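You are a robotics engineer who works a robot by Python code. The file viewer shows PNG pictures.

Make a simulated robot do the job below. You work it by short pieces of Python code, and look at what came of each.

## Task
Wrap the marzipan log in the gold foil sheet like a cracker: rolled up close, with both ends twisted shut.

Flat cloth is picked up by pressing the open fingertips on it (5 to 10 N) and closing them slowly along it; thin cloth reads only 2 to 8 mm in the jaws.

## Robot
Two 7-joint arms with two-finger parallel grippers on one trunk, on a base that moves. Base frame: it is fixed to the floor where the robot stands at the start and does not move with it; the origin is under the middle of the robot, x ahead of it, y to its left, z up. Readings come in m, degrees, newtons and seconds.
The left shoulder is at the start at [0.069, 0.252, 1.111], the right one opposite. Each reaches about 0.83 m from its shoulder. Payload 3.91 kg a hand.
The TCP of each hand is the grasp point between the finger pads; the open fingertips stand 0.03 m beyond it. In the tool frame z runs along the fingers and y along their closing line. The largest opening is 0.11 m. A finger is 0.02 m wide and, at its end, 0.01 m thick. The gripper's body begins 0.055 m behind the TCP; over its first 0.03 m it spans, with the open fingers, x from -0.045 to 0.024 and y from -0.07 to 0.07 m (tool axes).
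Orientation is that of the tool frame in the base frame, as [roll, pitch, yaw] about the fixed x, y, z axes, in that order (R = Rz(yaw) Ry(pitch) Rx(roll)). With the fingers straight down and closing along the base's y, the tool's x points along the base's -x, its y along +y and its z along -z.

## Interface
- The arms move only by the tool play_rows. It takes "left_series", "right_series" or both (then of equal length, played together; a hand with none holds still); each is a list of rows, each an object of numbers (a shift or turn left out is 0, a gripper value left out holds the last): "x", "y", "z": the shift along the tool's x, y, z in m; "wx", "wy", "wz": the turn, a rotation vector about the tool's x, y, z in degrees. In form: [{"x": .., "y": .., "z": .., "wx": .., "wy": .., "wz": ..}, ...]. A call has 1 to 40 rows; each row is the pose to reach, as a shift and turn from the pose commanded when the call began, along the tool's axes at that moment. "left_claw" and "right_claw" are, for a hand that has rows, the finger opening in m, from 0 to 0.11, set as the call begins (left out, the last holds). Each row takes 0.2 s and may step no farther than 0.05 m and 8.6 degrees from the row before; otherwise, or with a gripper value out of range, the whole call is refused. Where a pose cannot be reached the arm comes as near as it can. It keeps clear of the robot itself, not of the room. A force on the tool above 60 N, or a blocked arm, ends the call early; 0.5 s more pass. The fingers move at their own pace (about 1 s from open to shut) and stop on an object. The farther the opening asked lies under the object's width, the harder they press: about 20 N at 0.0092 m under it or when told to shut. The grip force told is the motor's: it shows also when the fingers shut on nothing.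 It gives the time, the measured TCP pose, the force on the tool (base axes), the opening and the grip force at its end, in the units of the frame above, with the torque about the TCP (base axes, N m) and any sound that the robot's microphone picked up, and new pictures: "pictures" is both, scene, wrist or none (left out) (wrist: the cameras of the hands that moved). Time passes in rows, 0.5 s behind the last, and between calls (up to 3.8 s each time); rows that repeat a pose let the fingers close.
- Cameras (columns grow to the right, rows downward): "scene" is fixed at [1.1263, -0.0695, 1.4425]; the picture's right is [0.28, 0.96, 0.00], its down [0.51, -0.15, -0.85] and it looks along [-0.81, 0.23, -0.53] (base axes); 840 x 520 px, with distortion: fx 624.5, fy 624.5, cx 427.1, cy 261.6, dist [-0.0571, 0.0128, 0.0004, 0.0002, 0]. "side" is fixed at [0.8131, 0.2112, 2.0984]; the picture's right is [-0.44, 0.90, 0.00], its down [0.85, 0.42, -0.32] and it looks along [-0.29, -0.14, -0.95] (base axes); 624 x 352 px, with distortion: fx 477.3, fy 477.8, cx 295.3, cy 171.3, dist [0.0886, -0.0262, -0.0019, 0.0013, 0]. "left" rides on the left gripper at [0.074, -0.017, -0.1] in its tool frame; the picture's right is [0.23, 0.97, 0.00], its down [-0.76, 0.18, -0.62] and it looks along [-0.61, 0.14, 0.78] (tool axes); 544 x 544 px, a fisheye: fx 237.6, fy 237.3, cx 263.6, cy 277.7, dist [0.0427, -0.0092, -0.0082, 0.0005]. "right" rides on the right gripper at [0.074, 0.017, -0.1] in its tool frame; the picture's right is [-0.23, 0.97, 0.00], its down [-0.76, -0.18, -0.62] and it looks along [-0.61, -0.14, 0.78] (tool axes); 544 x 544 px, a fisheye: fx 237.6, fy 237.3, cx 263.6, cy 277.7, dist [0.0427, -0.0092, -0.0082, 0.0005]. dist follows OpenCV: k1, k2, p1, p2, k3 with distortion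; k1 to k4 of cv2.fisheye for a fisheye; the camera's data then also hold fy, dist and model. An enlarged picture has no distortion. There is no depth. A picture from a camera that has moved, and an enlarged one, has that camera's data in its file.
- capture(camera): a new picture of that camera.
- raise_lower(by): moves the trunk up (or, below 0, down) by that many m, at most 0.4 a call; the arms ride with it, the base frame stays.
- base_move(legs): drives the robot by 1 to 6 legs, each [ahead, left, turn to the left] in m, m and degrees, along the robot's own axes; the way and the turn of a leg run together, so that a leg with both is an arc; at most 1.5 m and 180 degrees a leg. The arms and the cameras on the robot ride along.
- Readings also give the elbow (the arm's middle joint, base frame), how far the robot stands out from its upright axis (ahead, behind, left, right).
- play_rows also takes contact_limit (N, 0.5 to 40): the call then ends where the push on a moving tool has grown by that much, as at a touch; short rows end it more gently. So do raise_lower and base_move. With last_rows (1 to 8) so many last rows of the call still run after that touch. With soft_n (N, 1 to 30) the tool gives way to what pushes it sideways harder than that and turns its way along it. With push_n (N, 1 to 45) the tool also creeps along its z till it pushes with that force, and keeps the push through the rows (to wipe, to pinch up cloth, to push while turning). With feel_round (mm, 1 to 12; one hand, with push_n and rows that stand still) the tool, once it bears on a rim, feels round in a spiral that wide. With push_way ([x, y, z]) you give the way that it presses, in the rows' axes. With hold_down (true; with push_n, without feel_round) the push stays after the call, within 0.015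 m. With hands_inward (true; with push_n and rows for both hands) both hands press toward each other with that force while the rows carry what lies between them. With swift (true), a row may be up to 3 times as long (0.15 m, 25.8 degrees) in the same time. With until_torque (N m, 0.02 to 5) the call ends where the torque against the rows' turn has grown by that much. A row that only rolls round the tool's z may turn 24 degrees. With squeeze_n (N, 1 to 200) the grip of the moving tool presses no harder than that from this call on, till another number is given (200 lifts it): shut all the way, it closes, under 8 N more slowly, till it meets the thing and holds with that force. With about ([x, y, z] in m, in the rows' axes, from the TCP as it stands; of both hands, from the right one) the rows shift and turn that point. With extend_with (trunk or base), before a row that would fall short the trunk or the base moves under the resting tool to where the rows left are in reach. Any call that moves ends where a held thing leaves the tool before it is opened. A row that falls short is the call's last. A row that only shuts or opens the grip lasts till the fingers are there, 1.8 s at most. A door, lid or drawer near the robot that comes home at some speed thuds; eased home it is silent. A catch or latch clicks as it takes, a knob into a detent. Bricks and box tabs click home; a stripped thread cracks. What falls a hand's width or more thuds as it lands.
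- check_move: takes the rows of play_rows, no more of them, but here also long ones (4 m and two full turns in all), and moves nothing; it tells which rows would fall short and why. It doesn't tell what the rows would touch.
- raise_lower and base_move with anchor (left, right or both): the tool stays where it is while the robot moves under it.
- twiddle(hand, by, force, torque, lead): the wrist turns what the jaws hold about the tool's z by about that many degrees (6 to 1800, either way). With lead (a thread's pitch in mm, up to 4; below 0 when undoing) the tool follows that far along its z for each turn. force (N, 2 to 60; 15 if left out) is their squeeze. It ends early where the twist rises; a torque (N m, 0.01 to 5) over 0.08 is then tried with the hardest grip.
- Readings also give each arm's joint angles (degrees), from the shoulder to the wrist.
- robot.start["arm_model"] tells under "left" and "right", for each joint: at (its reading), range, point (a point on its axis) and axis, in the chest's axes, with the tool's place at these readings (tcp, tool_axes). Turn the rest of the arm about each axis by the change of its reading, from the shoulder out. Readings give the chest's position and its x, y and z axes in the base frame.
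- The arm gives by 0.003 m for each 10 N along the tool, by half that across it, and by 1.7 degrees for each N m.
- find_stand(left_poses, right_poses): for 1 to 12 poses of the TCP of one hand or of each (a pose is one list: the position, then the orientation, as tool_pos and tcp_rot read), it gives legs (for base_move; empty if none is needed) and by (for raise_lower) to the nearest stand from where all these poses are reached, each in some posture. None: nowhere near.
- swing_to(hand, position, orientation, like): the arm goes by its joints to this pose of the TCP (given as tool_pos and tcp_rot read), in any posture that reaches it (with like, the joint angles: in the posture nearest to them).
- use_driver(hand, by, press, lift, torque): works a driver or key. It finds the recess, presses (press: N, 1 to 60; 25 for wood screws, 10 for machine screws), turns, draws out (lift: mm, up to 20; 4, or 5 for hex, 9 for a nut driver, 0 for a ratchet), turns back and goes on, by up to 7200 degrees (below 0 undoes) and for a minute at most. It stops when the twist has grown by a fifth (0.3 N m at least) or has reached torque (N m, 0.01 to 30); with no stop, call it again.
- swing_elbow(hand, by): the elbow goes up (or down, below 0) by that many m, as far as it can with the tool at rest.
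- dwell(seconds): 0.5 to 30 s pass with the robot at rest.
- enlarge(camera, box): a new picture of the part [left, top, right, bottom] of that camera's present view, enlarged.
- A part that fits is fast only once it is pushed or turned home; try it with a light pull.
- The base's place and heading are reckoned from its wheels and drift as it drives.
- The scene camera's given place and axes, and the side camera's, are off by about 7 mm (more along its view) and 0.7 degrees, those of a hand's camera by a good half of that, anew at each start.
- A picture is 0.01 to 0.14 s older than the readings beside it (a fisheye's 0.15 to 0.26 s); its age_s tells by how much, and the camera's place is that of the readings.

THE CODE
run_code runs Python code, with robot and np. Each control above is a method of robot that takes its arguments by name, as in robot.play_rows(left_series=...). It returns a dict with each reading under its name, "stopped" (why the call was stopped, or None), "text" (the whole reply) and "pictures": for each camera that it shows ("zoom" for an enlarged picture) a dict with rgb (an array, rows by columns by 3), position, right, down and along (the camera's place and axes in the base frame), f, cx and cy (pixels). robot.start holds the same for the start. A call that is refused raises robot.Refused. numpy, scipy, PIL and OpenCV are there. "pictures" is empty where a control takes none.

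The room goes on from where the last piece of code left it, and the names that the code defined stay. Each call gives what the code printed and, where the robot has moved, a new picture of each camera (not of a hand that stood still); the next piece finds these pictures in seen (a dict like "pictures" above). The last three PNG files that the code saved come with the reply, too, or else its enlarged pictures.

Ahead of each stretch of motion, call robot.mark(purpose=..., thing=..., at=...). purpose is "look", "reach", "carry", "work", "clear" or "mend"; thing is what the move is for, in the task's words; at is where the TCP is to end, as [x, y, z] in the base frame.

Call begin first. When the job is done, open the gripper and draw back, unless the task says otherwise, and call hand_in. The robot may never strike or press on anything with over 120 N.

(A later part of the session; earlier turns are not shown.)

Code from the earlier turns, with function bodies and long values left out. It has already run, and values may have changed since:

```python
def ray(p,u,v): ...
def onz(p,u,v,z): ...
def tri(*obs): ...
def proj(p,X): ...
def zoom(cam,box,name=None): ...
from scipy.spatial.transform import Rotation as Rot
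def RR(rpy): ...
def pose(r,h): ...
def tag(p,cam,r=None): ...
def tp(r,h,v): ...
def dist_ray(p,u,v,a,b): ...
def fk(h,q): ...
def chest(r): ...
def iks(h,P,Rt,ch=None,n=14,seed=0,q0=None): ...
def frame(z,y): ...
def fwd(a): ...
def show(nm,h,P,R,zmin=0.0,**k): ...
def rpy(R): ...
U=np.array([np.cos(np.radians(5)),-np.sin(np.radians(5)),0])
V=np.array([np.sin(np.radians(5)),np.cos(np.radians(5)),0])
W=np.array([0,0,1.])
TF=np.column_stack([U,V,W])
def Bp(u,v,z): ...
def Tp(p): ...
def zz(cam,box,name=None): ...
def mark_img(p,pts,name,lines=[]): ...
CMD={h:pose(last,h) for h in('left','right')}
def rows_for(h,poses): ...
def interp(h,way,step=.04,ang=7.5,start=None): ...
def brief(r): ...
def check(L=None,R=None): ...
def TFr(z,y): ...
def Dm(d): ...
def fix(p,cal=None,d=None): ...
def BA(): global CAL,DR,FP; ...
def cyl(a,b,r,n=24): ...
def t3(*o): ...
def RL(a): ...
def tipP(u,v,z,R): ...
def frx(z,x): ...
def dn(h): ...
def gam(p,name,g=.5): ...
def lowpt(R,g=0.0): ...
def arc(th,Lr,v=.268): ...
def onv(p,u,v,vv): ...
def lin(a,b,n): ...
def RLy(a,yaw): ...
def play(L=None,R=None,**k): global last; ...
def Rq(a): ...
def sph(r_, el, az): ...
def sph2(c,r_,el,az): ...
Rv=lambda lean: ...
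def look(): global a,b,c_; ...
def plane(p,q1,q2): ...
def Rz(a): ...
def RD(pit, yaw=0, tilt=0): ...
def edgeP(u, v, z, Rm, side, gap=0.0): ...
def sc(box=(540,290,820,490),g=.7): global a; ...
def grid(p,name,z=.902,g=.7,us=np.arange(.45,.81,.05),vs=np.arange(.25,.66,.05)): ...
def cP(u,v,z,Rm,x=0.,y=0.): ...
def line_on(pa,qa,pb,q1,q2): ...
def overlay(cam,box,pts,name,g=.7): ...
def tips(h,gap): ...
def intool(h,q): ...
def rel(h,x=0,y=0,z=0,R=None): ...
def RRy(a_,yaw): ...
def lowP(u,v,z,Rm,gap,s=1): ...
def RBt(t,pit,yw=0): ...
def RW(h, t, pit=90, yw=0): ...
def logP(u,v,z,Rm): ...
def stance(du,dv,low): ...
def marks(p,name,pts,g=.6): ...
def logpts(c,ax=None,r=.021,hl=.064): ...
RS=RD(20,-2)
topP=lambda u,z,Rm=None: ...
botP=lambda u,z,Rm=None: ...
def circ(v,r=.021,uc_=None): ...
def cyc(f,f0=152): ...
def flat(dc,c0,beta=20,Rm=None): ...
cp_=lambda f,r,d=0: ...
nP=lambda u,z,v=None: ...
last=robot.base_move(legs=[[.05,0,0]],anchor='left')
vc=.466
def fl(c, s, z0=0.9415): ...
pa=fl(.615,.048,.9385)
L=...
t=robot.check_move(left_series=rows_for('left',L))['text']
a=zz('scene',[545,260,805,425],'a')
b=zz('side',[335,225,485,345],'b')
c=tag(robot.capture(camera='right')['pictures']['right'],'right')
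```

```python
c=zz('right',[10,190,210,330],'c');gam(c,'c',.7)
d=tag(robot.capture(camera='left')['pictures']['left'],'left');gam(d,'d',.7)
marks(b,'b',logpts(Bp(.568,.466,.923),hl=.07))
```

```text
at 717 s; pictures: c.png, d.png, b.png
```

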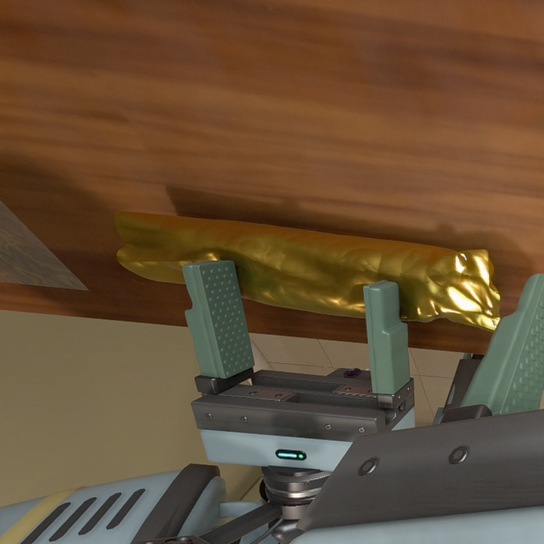

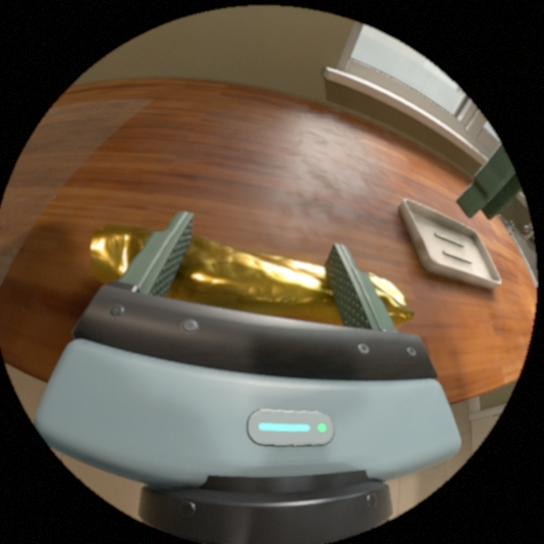

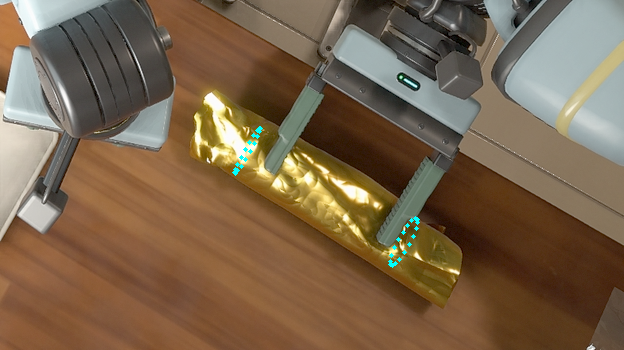

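```python
marks(a,'a',logpts(Bp(.568,.466,.923),hl=.07))
L=interp('left',[fl(.566,0,.950),fl(.567,.032,.949),fl(.567,.032,.937),(*fl(.535,0,.937),.006)],step=.012)
print(len(L));print(robot.check_move(left_series=rows_for('left',L))['text'])
AXr=Rz(-2)@V
def RT(roll,ax=None,side='left'):  # tool along the roll's axis; roll 0: camera on top
    ax=AXr if ax is None else ax
    z=-ax if side=='left' else ax
    x=W-z*(z@W);x/=np.linalg.norm(x);y=np.cross(z,x)
    return np.column_stack([x,y,z])@Rot.from_rotvec([0,0,np.radians(roll)]).as_matrix()
ch=chest(last)
for uu,vv,z_ in((.535,.466,1.04),(.52,.44,1.05)):
    c0=Bp(uu,vv,z_)
    print('hold at',uu,vv,z_)
    for s in iks('left',c0+AXr*.12,RT(0),ch=ch,n=16): print('  L',np.round(s[0]),np.round(Tp(s[1]),2),round(s[2]))
    for Rm in (RLy(90,-2),RRy(90,-2)):
        for s in iks('right',c0+W*.021,Rm,ch=ch,q0=last['right_joint angles']): print('  R',np.round(s[0]),np.round(Tp(s[1]),2),round(s[2]))
```

```text
17
every row is in reach
hold at 0.535 0.466 1.04
  L [ 43.  47. -42.  97. -37.  60. -88.] [0.27 0.92 1.05] 47
  L [ 55.  53. -61.  97. -22.  54. -99.] [0.29 0.94 1.09] 47
  L [ 40.  44. -36.  97. 138. -62.  96.] [0.27 0.91 1.03] 26
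  L [ 31.  30. -16.  97. 120. -75. 107.] [0.25 0.85 0.98] 40
  L [ 35.  38. -26.  97. -50.  67. -79.] [0.26 0.89 1.01] 47
  L [ 102.   51. -128.   97. -154.  -56.   43.] [0.36 0.93 1.23] 10
  L [  92.   55. -112.   97.   15.   53. -128.] [0.34 0.95 1.19] 35
  R [ 112.    8. -101.   90.  -80.   81.   -7.] [0.46 0.17 1.3 ] 31
  R [  88.    6.  -71.   90. -104.  107.  172.] [0.45 0.18 1.17] 0
hold at 0.52 0.44 1.05
  L [ 42.  46. -42. 102. -40.  55. -84.] [0.27 0.92 1.04] 42
  L [ 56.  53. -62. 102. -23.  49. -97.] [0.29 0.94 1.09] 42
  L [ 35.  39. -29. 102. 129. -62. 104.] [0.26 0.89 1.01] 35
  L [ 104.   51. -127.  102. -151.  -50.   41.] [0.36 0.93 1.23] 13
  L [ 32.  35. -23. 102. -57.  66. -73.] [0.25 0.87 0.99] 42
  L [  94.   54. -114.  102.   17.   47. -130.] [0.34 0.94 1.2 ] 33
  R [ 114.   13. -101.   98.  -79.   81.   -5.] [0.45 0.14 1.31] 34
at 717 s; pictures: scene, side, a.png
```

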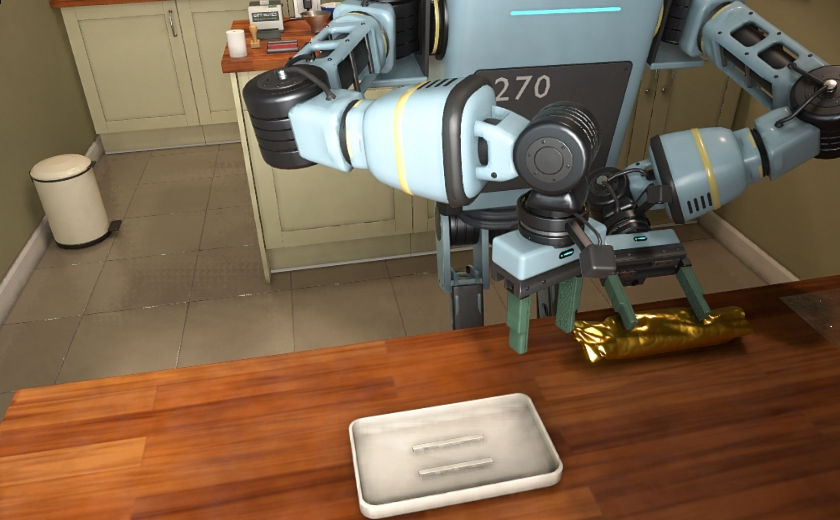

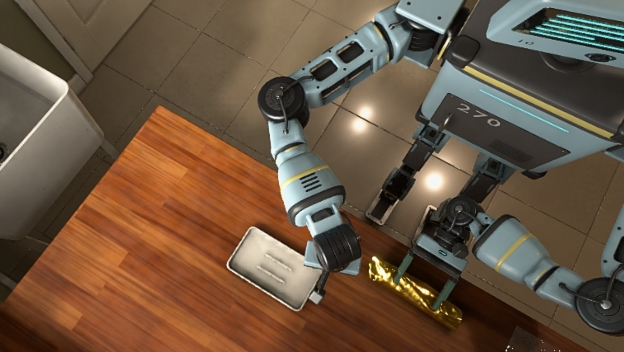

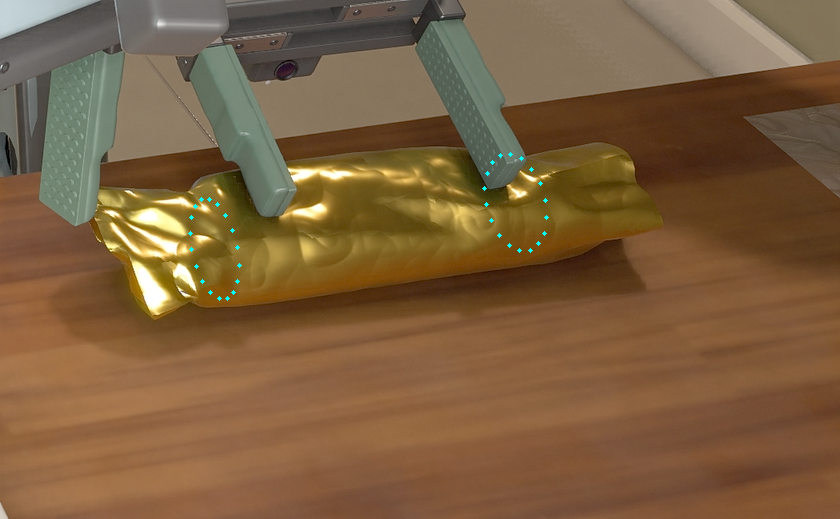

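```python
robot.mark(purpose='work',thing='marzipan log in the gold foil',at=[float(x) for x in fl(.535,0,.937)[0]])
L=interp('left',[fl(.566,0.004,.950),fl(.567,.032,.949),(*fl(.567,.032,.937),.004)],step=.012)
play(L)
F=np.array(last['left_contact_force']);print(F)
if 2<F[2]<9:
    L=interp('left',[(*fl(.535,0,.937),.006)])
    play(L)
print(last['left_joint angles'])
a=zz('scene',[545,260,805,425],'a');gam(a,'a',.7)
b=zz('side',[335,215,485,335],'b');gam(b,'b',.7)
c=zz('right',[10,200,210,340],'c');gam(c,'c',.7)
```

```text
t 719.1 stopped None
left uvz [0.5793 0.4669 0.9505] z [ 0.94 -0.03 -0.33] y [-0.03 -1.   -0.01] F [ 1.4 -1.1  6.9] M [0.13 0.06 0.01] gap 0.0901 0.0 q [91.4, 12.5, -122.4, 110.3, 0.0, -93.8, -59.4]
right uvz [0.6277 0.2699 1.0318] z [ 0.03  0.01 -1.  ] y [ 0.34 -0.94 -0.  ] F [ 0.6  0.3 -0.2] M [ 0.02  0.01 -0.02] gap 0.0558 0.1 q [93.0, 32.1, -80.6, 88.3, -98.6, 92.9, 35.2]
  > left joints allow a turn about the tool's z of: [140.0, -300.0]
[ 1.3 -1.2  6.9]
t 721.7 stopped None
left uvz [0.5175 0.4668 0.9607] z [ 0.94 -0.03 -0.33] y [-0.03 -1.   -0.  ] F [ 1.  -0.   2.4] M [ 0.04 -0.05  0.01] gap 0.0901 0.0 q [89.2, 11.3, -122.7, 120.3, -1.3, -105.8, -59.2]
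right uvz [0.6279 0.2702 1.032 ] z [ 0.03  0.01 -1.  ] y [ 0.34 -0.94 -0.  ] F [ 0.6 -0.1 -0.3] M [0.   0.   0.02] gap 0.0558 0.1 q [93.1, 32.1, -80.6, 88.4, -98.6, 93.0, 35.3]
  > left joints allow a turn about the tool's z of: [150.0, -300.0]
[89.2, 11.3, -122.7, 120.3, -1.3, -105.8, -59.2]
at 722 s; pictures: scene, left, side, a.png, b.png, c.png
```

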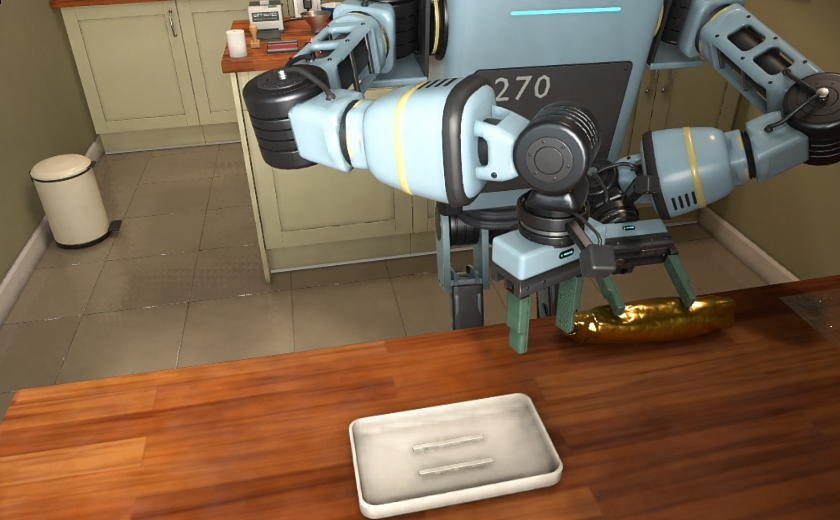

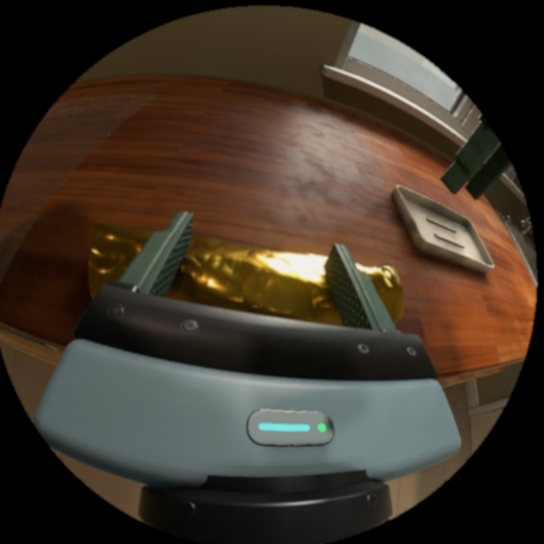

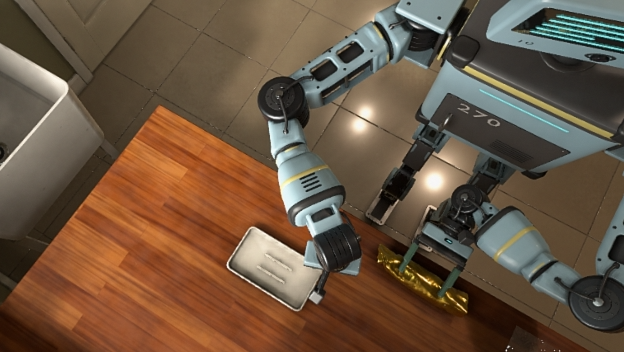

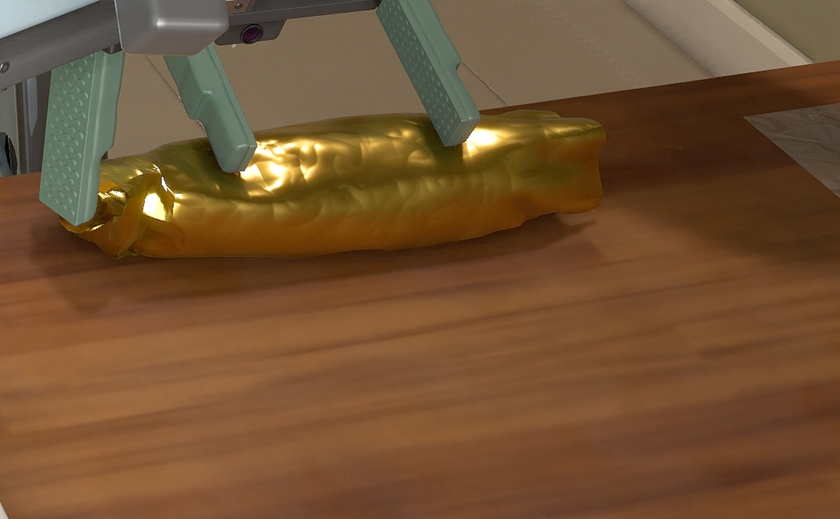

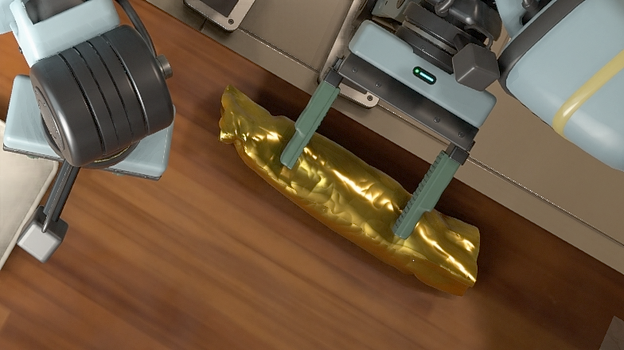

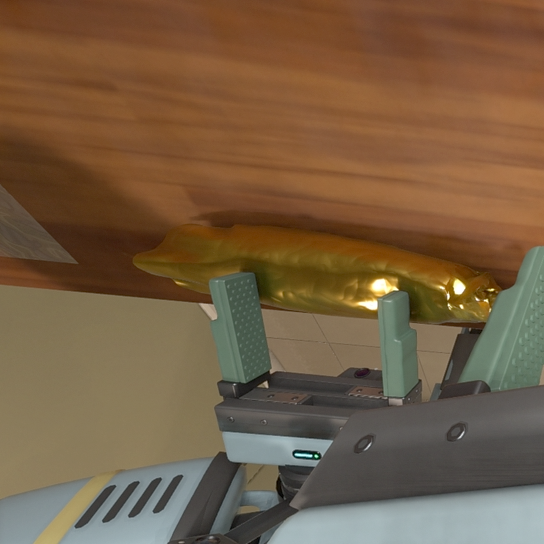

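```python
print(Tp(tp(last,'left',[-.01,0,.03])))
a=zz('scene',[555,270,755,380],'a');b=zz('side',[365,230,480,325],'b')
c0=Bp(.537,.466,.9225)
marks(a,'a',logpts(c0,AXr,hl=.07)+[('%d'%(s*100),c0+AXr*s) for s in(-.12,-.1,.1,.12)]);marks(b,'b',logpts(c0,AXr,hl=.07)+[('%d'%(s*100),c0+AXr*s) for s in(-.12,-.1,.1,.12)])
gam(a,'c',.55)
```

```text
[0.5425 0.4661 0.9413]
at 722 s; pictures: a.png, b.png, c.png
```

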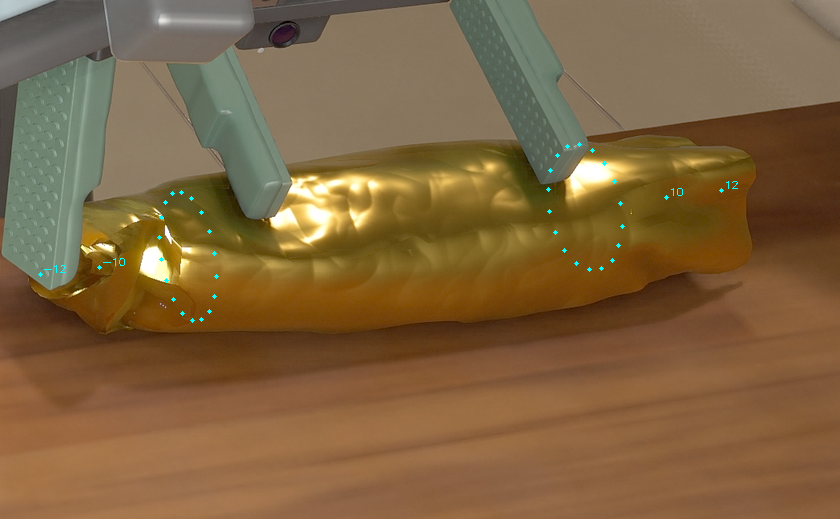

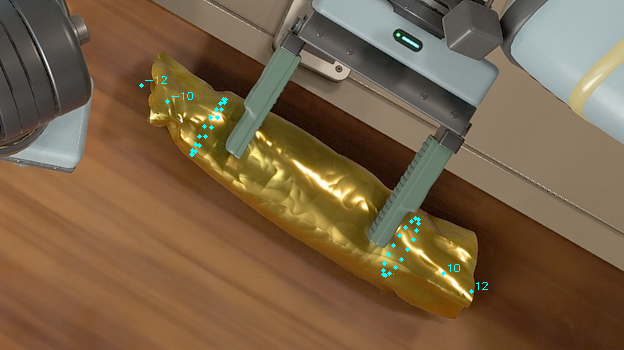

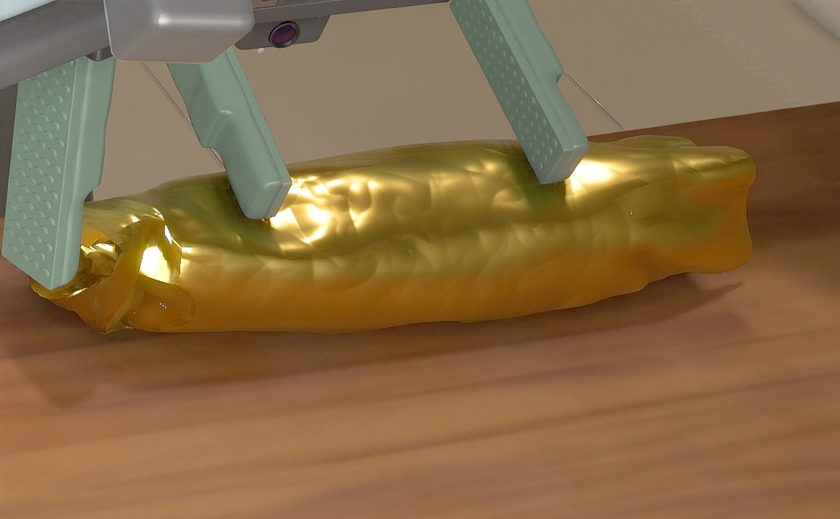

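```python
ch=chest(last)
RH=RRy(90,-2)
print('cam side',TF.T@RH[:,0])
for yw in(-2,-12,-20):
    c0=Bp(.535,.45,1.04);ax=Rz(yw)@V
    print('yaw',yw)
    for Rm in (RRy(90,yw),RLy(90,yw)):
        q0=np.array(last['left_joint angles']);q0[5]=-40;
        for q7 in(-140,40):
            q0[6]=q7
            for s in iks('left',c0+W*.015,Rm,ch=ch,q0=q0): print('  L',np.round(s[0]),np.round(Tp(s[1]),2),round(s[2]))
    for s in iks('right',c0-ax*.12,RT(0,ax,'right'),ch=ch,n=12): print('  R',np.round(s[0]),np.round(Tp(s[1]),2),round(s[2]))
def clear(P,gap):
    out=[]
    for p,Rm in P:
        pts=[p+Rm@np.array([x,y,.03]) for x in(-.01,.01) for y in(-gap/2-.01,gap/2+.01)]
        bd=[p+Rm@np.array([x,y,z]) for x in(-.055,.024) for y in(-.07,.07) for z in(-.055,-.1)]
        out.append((round(min(q[2] for q in pts),3),round(min(q[2] for q in bd),3)))
    return out
from scipy.spatial.transform import Slerp
sl=Slerp([0,1],Rot.from_matrix([RS,RH]))
L=interp('left',[tipP(.542,.466,.975,RS),tipP(.54,.466,1.005,sl(.45).as_matrix()),tipP(.538,.466,.985,sl(.85).as_matrix()),tipP(.538,.466,.965,RH)],step=.03)
print(len(L),clear(L,.08));print(robot.check_move(left_series=rows_for('left',L))['text'])
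```

```text
cam side [-0.0349 -0.9994  0.    ]
yaw -2
  L [ 115.   14. -106.   97.  -78.   77.  -12.] [0.45 0.74 1.31] 37
  L [110.  15. -99.  97.  97. -82. -11.] [0.46 0.75 1.28] 33
  R [ 38.  43. -38. 103. -46.  51. -81.] [ 0.26 -0.03  1.02] 41
  R [  57.   52.  -66.  103.  -20.   42. -101.] [ 0.3  -0.06  1.09] 41
  R [ 34.  37. -30. 103. 125. -57. 104.] [ 0.25 -0.    1.  ] 39
  R [ 101.   49. -125.  103. -147.  -46.   37.] [ 0.36 -0.05  1.22] 17
  R [ 31.  32. -23. 103. -61.  62. -72.] [0.25 0.02 0.98] 41
  R [  72.   55.  -86.  103.   -2.   40. -115.] [ 0.32 -0.07  1.13] 41
yaw -12
  L [ 113.   14. -103.   97.  -80.   79.  -22.] [0.45 0.74 1.3 ] 36
  L [109.  15. -98.  96.  96. -83. -21.] [0.46 0.75 1.28] 32
  R [ 28.  44. -32. 114. -57.  39. -74.] [ 0.22 -0.03  1.01] 30
  R [ 42.  54. -53. 114. -32.  29. -93.] [ 0.25 -0.07  1.07] 30
  R [ 25.  40. -28. 114. 119. -43. 109.] [ 0.21 -0.02  0.99] 30
  R [  94.   57. -118.  114. -137.  -32.   23.] [ 0.33 -0.08  1.2 ] 27
  R [  55.   58.  -70.  114.  -10.   25. -112.] [ 0.27 -0.08  1.1 ] 30
yaw -20
  L [ 115.   14. -106.   97.  -78.   76.  -30.] [0.45 0.74 1.31] 37
  L [109.  15. -99.  96.  97. -83. -29.] [0.46 0.75 1.28] 32
  R [ 24.  48. -35. 122. -62.  25. -70.] [ 0.2  -0.05  1.02] 22
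  R [ 32.  54. -46. 122. -45.  18. -84.] [ 0.22 -0.07  1.05] 22
  R [ 21.  45. -30. 122. 112. -28. 114.] [ 0.19 -0.04  1.  ] 22
  R [ 12.  25. -12. 122.  95. -50. 122.] [0.16 0.05 0.94] 22
  R [  80.   61. -105.  122. -124.  -22.    5.] [ 0.3  -0.09  1.17] 22
  R [ 14.  31. -17. 122. -81.  43. -59.] [0.17 0.02 0.95] 22
  R [  49.   60.  -67.  122.    1.   13. -125.] [ 0.25 -0.09  1.1 ] 22
17 [(np.float64(0.966), np.float64(0.952)), (np.float64(0.967), np.float64(0.959)), (np.float64(0.969), np.float64(0.967)), (np.float64(0.972), np.float64(0.975)), (np.float64(0.974), np.float64(0.984)), (np.float64(0.978), np.float64(0.995)), (np.float64(0.982), np.float64(1.006)), (np.float64(0.986), np.float64(1.018)), (np.float64(0.983), np.float64(1.022)), (np.float64(0.981), np.float64(1.027)), (np.float64(0.979), np.float64(1.033)), (np.float64(0.978), np.float64(1.039)), (np.float64(0.977), np.float64(1.045)), (np.float64(0.977), np.float64(1.051)), (np.float64(0.973), np.float64(1.051)), (np.float64(0.969), np.float64(1.05)), (np.float64(0.965), np.float64(1.05))]
left hand would fall short: row 15, 16, 17 (row 15: joint 7 at its end (1 is at the shoulder); short by 0.006 m and 5.0 degrees; another posture of the arm reaches the last pose; with extend_with the robot looks for a place from which the rows are in reach)
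at 722 s; pictures: scene, side
```

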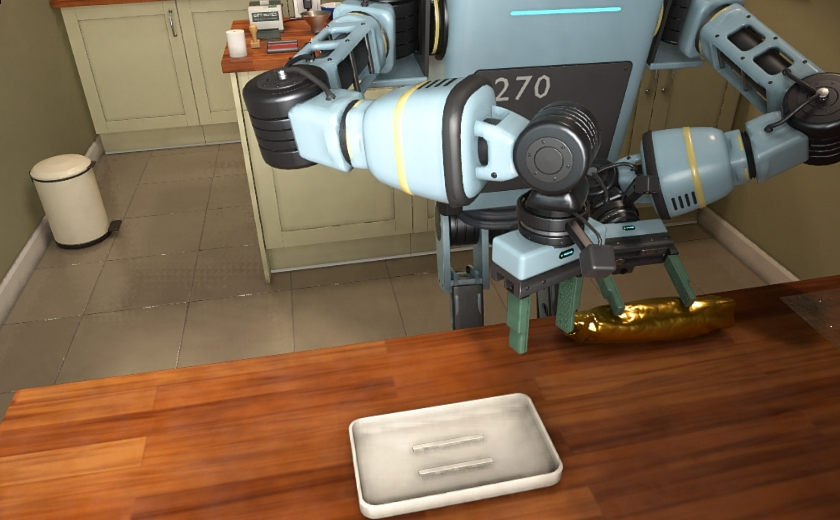

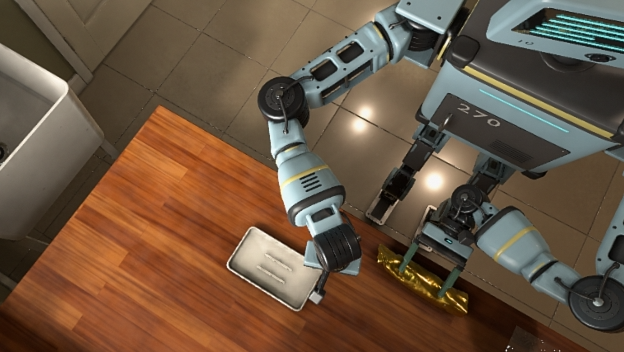

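```python
RH=RLy(90,-2);YW=-8
C0=Bp(.535,.455,1.04);AX=Rz(YW)@V
sl=Slerp([0,1],Rot.from_matrix([RS,RH]))
L=interp('left',[tipP(.542,.466,.975,RS),tipP(.54,.466,1.005,sl(.45).as_matrix()),tipP(.538,.466,.985,sl(.85).as_matrix()),tipP(.538,.466,.968,RH)],step=.03)
print(len(L),np.array(clear(L,.08)).min(0));print(robot.check_move(left_series=rows_for('left',L))['text'])
for roll in(0,30,60,90):
    Rr=interp('right',[(C0-AX*.2,RT(roll,AX,'right'))],step=.02,ang=7.5)
    print(roll,len(Rr),np.array(clear(Rr,.08)).min(0));print(robot.check_move(right_series=rows_for('right',Rr))['text'])
def track(h,P,q=None):
    q=np.array(last[h+'_joint angles']) if q is None else q
    for p,Rm in P:
        s=iks(h,p,Rm,ch=chest(last),q0=q)
        if not s: print('fail');break
        q=s[0][0]
    return np.round(q),np.round(Tp(s[0][1]),2) if s else None
print(track('left',L))
Rr=interp('right',[(C0-AX*.2,RT(30,AX,'right'))],step=.02,ang=7.5);print(track('right',Rr))
```

```text
17 [0.966 0.952]
every row is in reach
0 14 [0.993 0.985]
every row is in reach
30 13 [0.986 0.957]
every row is in reach
60 12 [0.979 0.952]
every row is in reach
90 13 [0.977 0.97 ]
every row is in reach
fail
(array([  30.,  -22.,  -38.,  113.,  -43., -115., -117.]), None)
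(array([ 31.,  58., -37., 109., -31.,  47., -63.]), array([ 0.22, -0.09,  1.07]))
at 722 s; pictures: scene, side
```

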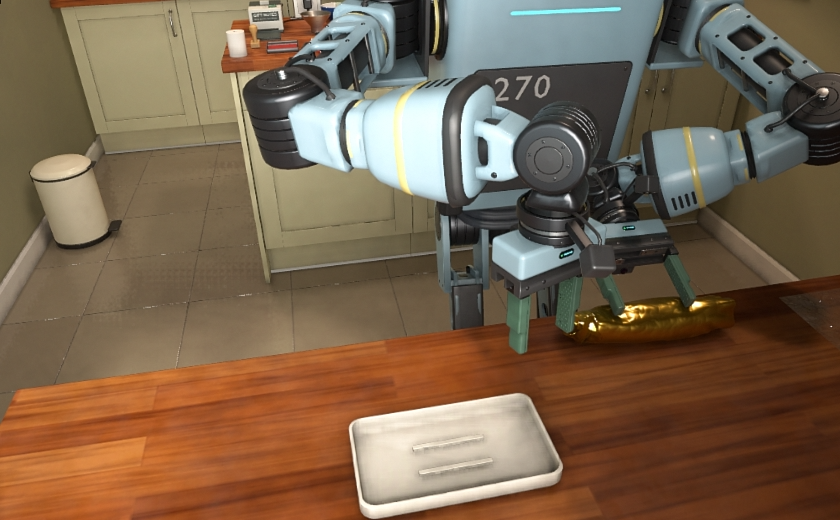

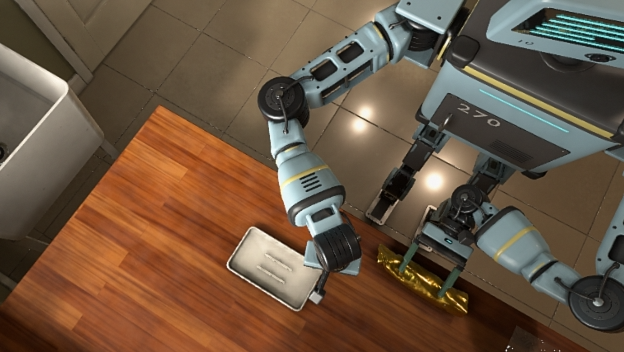

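```python
robot.mark(purpose='reach',thing='foil roll, middle',at=[float(x) for x in tipP(.538,.466,.907,RH)[0]])
Rr=interp('right',[(C0-AX*.2+W*.01,RT(30,AX,'right'))],step=.012,ang=6)
print(len(L),len(Rr))
play(L,Rr,left_claw=.08,right_claw=.08)
print(last['left_elbow'],last['right_elbow'])
a=zz('scene',[555,270,755,380],'a');b=zz('side',[365,230,480,325],'b')
c0=Bp(.537,.466,.9225)
marks(a,'a',logpts(c0,AXr,hl=.07)+[('%d'%(s*100),c0+AXr*s) for s in(-.12,-.1,.1,.12)]);marks(b,'b',logpts(c0,AXr,hl=.07)+[('%d'%(s*100),c0+AXr*s) for s in(-.12,-.1,.1,.12)])
c=zz('right',[130,150,400,420],'c');gam(c,'c',.6)
```

```text
17 16
t 725.4 stopped None
left uvz [0.538  0.4664 1.001 ] z [ 0.01  0.   -1.  ] y [ 1.   -0.04  0.01] F [ 1.1 -0.1  0.8] M [-0.01 -0.01  0.  ] gap 0.0797 0.1 q [87.6, 17.5, -81.4, 98.0, 76.5, -96.0, -13.2]
right uvz [0.507  0.2581 1.0514] z [0.14 0.99 0.  ] y [ 0.86 -0.12 -0.5 ] F [-0.3  0.3 -0.5] M [-0.01  0.02 -0.03] gap 0.0796 0.0 q [31.3, 58.0, -35.6, 110.1, -31.6, 46.3, -60.9]
  > left joints allow a turn about the tool's z of: [160.0, -190.0]
  > right joints allow a turn about the tool's z of: [290.0, -140.0]
[0.5152, 0.7174, 1.1666] [0.2064, -0.107, 1.0684]
at 725 s; pictures: scene, right, left, side, a.png, b.png, c.png
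```

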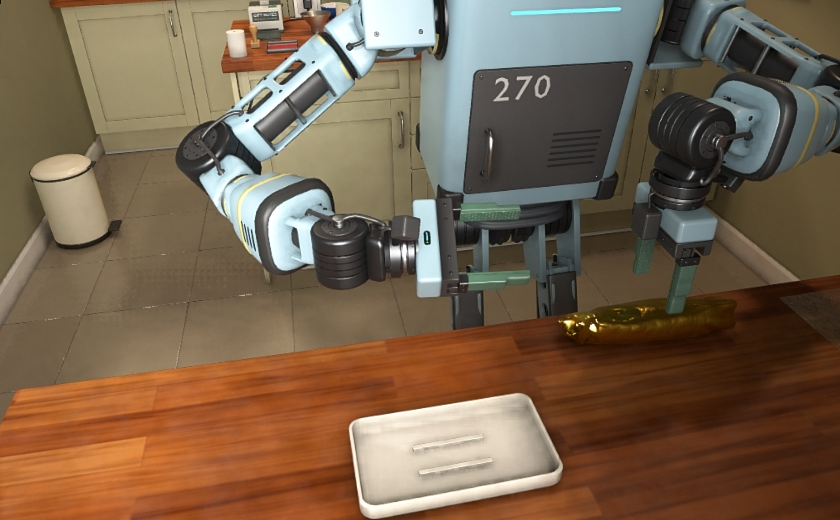

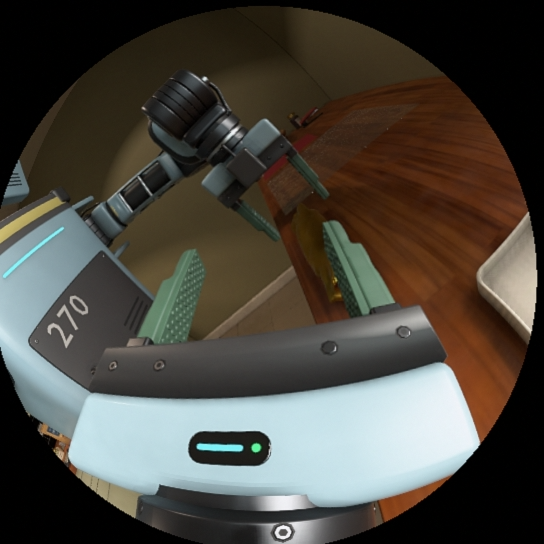

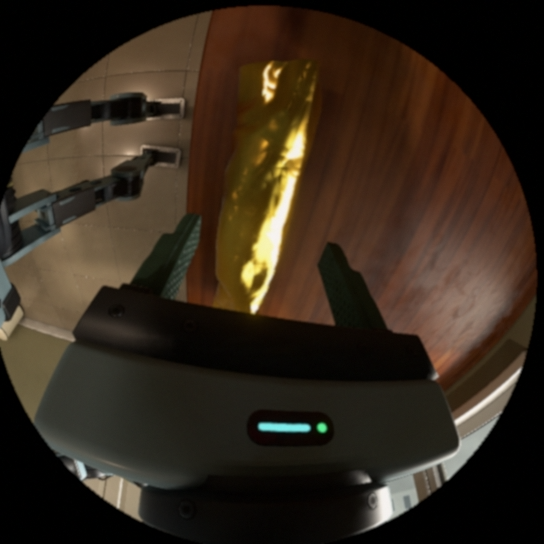

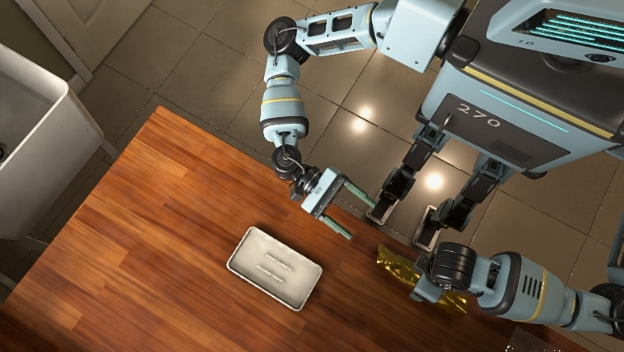

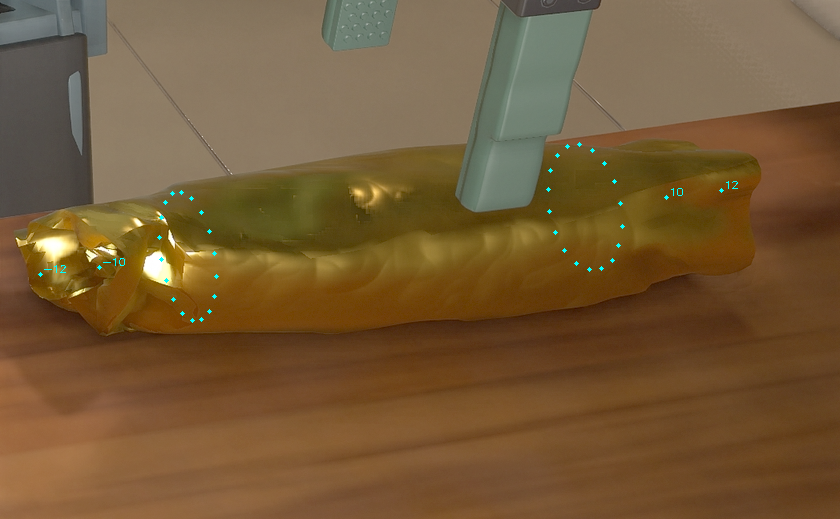

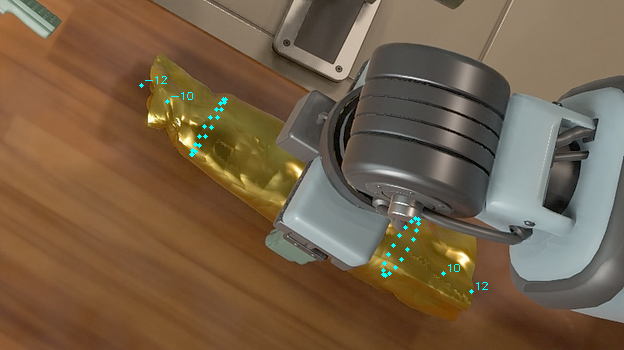

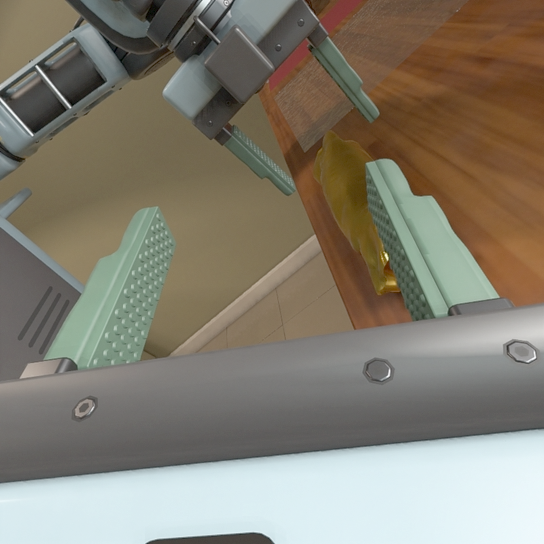

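```python
d=zz('left',[130,40,410,320],'d')
marks(d,'d',logpts(c0,AXr,hl=.07)+[('%d'%(s*100),c0+AXr*s) for s in(-.12,-.1,0,.1,.12)]+[('',c0+AXr*s+U*t) for s in np.arange(-.06,.07,.02) for t in(-.0225,.0225)],g=.5)
e=zz('scene',[550,300,640,355],'e');gam(e,'e',.55)
```

```text
at 725 s; pictures: d.png, e.png
```

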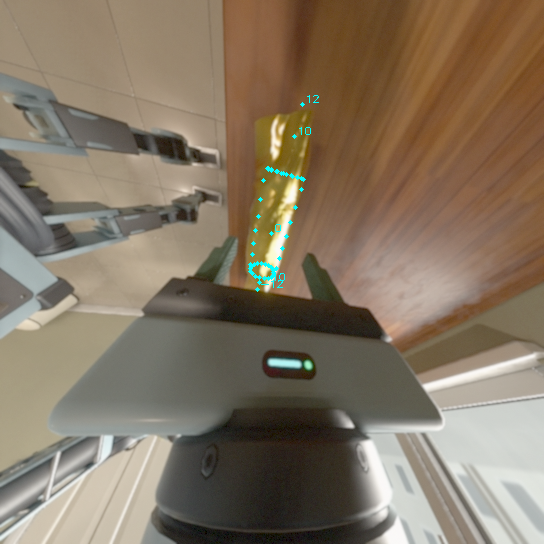

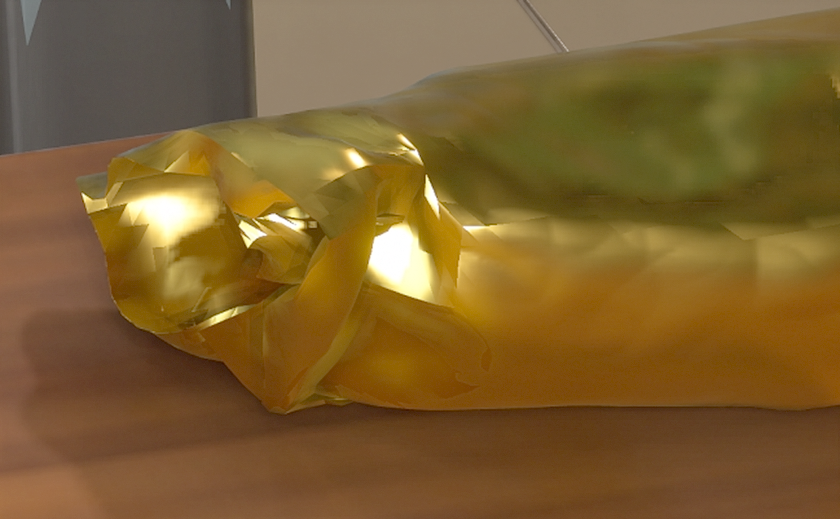

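```python
L=interp('left',[tipP(.536,.466,.93,RH),(*tipP(.536,.466,.9065,RH),.01)],step=.02)
play(L)
print(Tp(tp(last,'left',[0,0,.03])))
play([CMD['left']]*5,left_claw=0.)
a=zz('scene',[555,270,755,380],'a')
marks(a,'a',logpts(c0,AXr,hl=.07)+[('%d'%(s*100),c0+AXr*s) for s in(-.12,-.1,.1,.12)])
d=tag(robot.capture(camera='left')['pictures']['left'],'left');gam(d,'d',.5)
```

```text
t 726.9 stopped None
left uvz [0.5335 0.4659 0.9387] z [ 0.01  0.   -1.  ] y [ 1.   -0.04  0.01] F [ 0.7 -0.3 -0.6] M [-0.    0.01 -0.05] gap 0.0797 0.1 q [82.7, 17.4, -85.8, 95.6, 71.1, -90.2, -14.5]
right uvz [0.5068 0.258  1.0513] z [0.14 0.99 0.  ] y [ 0.86 -0.12 -0.5 ] F [0.1 0.3 0.6] M [-0.02 -0.03  0.03] gap 0.0796 0.0 q [31.3, 57.9, -35.7, 110.0, -31.7, 46.4, -60.9]
  > left joints allow a turn about the tool's z of: [160.0, -200.0]
[0.5338 0.466  0.9087]
t 728.4 stopped None
left uvz [0.5333 0.466  0.9387] z [ 0.01  0.   -1.  ] y [ 1.   -0.04  0.01] F [0.6 0.1 0.7] M [0.   0.   0.01] gap 0.0453 19.9 q [82.7, 17.4, -85.8, 95.6, 71.1, -90.2, -14.5]
right uvz [0.5069 0.258  1.0512] z [0.14 0.99 0.  ] y [ 0.86 -0.12 -0.5 ] F [ 0.5 -0.2 -0.3] M [-0.    0.02 -0.01] gap 0.0796 0.0 q [31.3, 57.9, -35.7, 110.0, -31.7, 46.4, -60.9]
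  > left_mean force: [-0.35, -0.11, -0.11]
  > right_mean force: [0.08, -0.02, -0.08]
  > left joints allow a turn about the tool's z of: [160.0, -200.0]
at 728 s; pictures: scene, left, side, a.png, d.png
```

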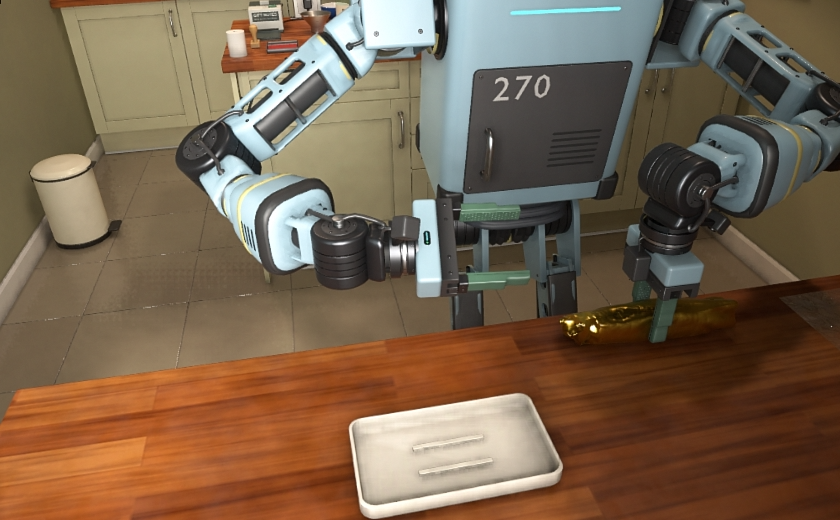

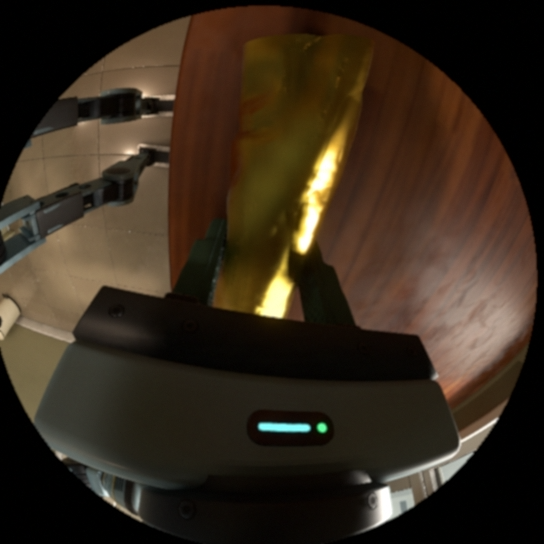

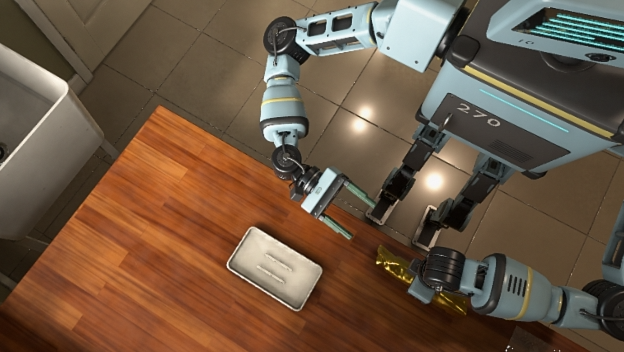

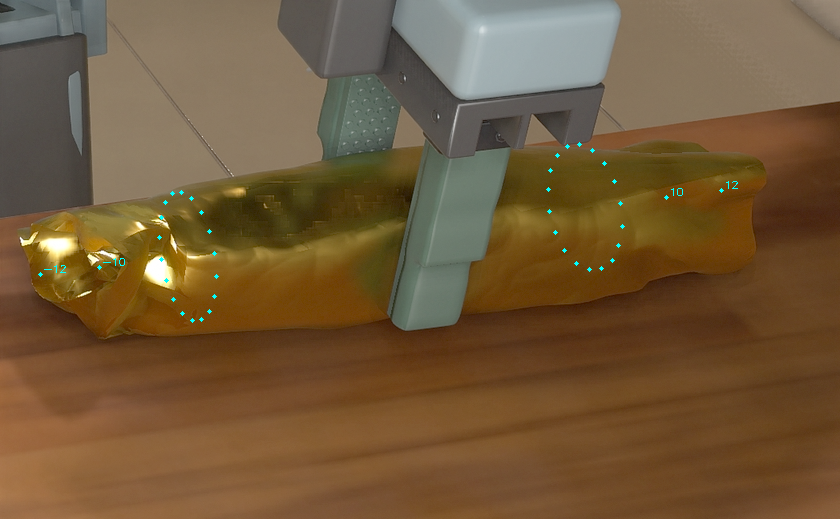

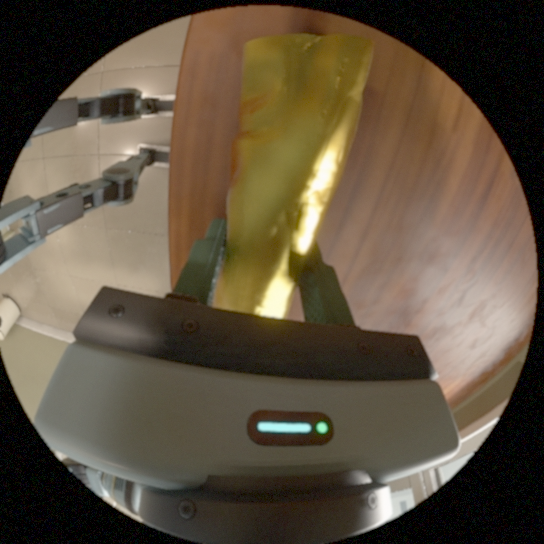

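```python
DL=.0162
RH1=RLy(90,YW)
robot.mark(purpose='carry',thing='foil roll',at=[float(x) for x in C0+W*DL])
L=interp('left',[(CMD['left'][0]+W*.015,RH,.008),(C0+W*DL,RH1,.02)])
play(L+[L[-1]]*2)
def logC(r=None): return tp(r or last,'left',[0,0,DL])
def logAx(r=None): return pose(r or last,'left')[1][:,0]
print(Tp(logC()),TF.T@logAx())
def mk(p,name,g=.55,ends=(-.12,-.1,.1,.12)):
    c=logC();ax=logAx()
    marks(p,name,logpts(c,ax,hl=.07)+[('%d'%round(s*100),c+ax*s) for s in ends],g=g)
def box(cam,P,w):
    p=tag(robot.capture(camera=cam)['pictures'][cam],cam);x,y=np.array(proj(fix(p),P)).ravel();H,Wd=p['rgb'].shape[:2];h=w*H/Wd
    x=np.clip(x,w/2,Wd-w/2);y=np.clip(y,h/2,H-h/2)
    return [int(x-w/2),int(y-h/2),int(x+w/2),int(y+h/2)]
a=zz('scene',box('scene',logC(),250),'a');mk(a,'a')
b=zz('side',box('side',logC(),170),'b');mk(b,'b')
c=zz('right',box('right',logC()-logAx()*.08,130),'c');mk(c,'c')
```

```text
t 730.5 stopped None
left uvz [0.5335 0.4543 1.0595] z [ 0.01  0.   -1.  ] y [ 0.99 -0.14  0.01] F [-1.2 -0.5 -1.5] M [0.02 0.02 0.01] gap 0.0453 20.1 q [93.3, 15.5, -78.7, 98.3, 82.3, -100.0, -16.7]
right uvz [0.507  0.258  1.0511] z [0.14 0.99 0.  ] y [ 0.86 -0.12 -0.5 ] F [-0.2 -0.7 -0.7] M [ 0.02 -0.02  0.04] gap 0.0796 0.0 q [31.4, 58.0, -35.6, 110.1, -31.7, 46.3, -60.8]
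  > left_mean force: [-0.09, -0.09, -2.08]
  > right_mean force: [0.16, -0.34, -0.15]
  > left joints allow a turn about the tool's z of: [150.0, -190.0]
[0.5337 0.4544 1.0433] [0.1392 0.9903 0.0035]
at 731 s; pictures: scene, left, side, a.png, b.png, c.png
```

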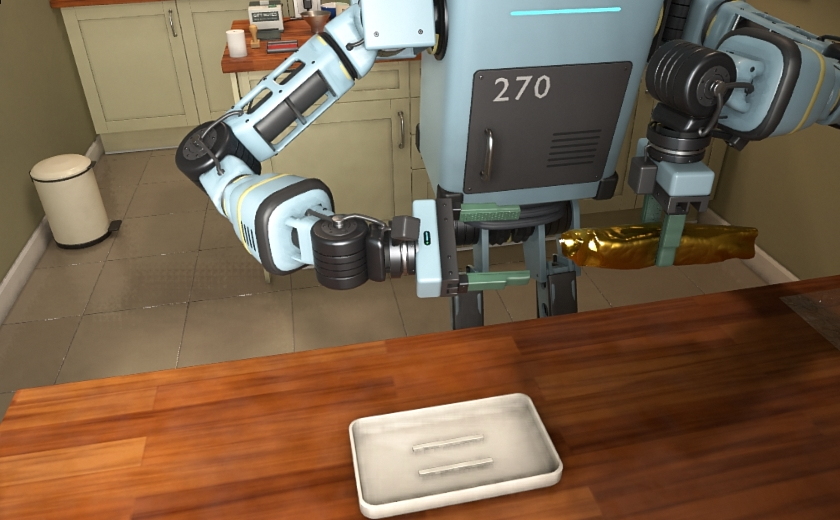

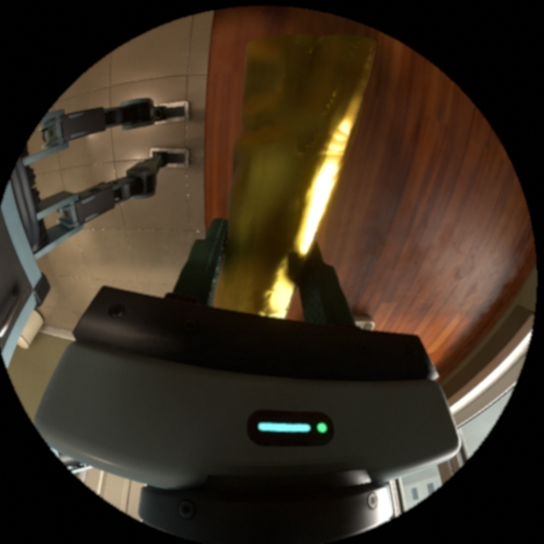

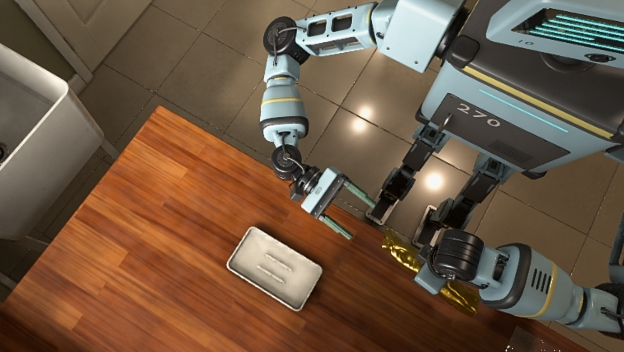

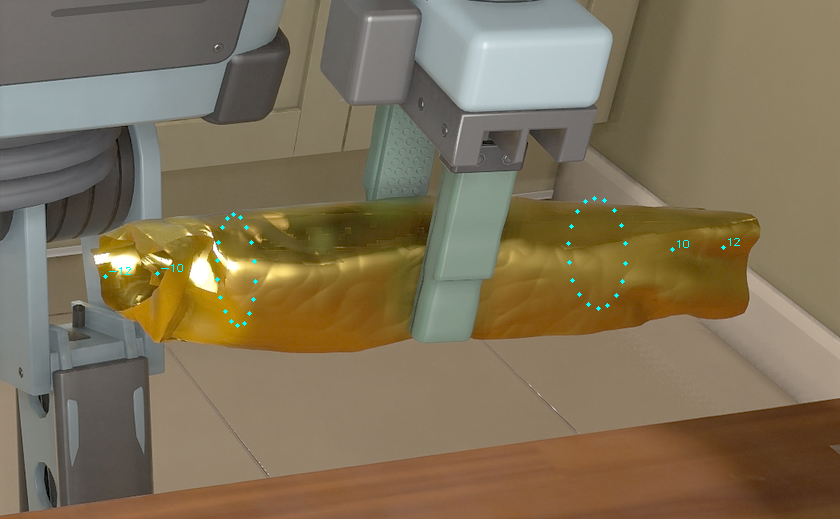

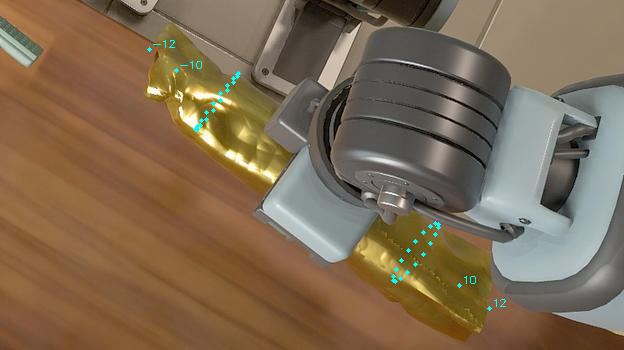

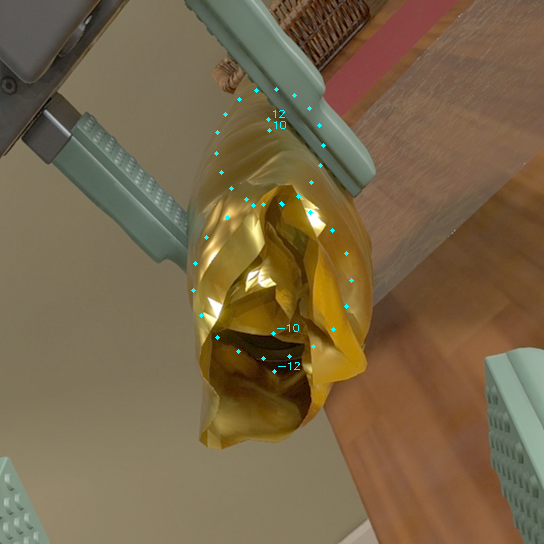

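```python
E=logC()-logAx()*.095
a=zz('scene',box('scene',E,90),'a');b=zz('side',box('side',E,70),'b');c=zz('right',box('right',E,80),'c')
for p,n in((a,'a'),(b,'b'),(c,'c')): gam(p,n,.6)
print(a['rgb'].shape,b['rgb'].shape,c['rgb'].shape)
```

```text
(519, 840, 3) (350, 624, 3) (544, 544, 3)
at 731 s; pictures: a.png, b.png, c.png
```

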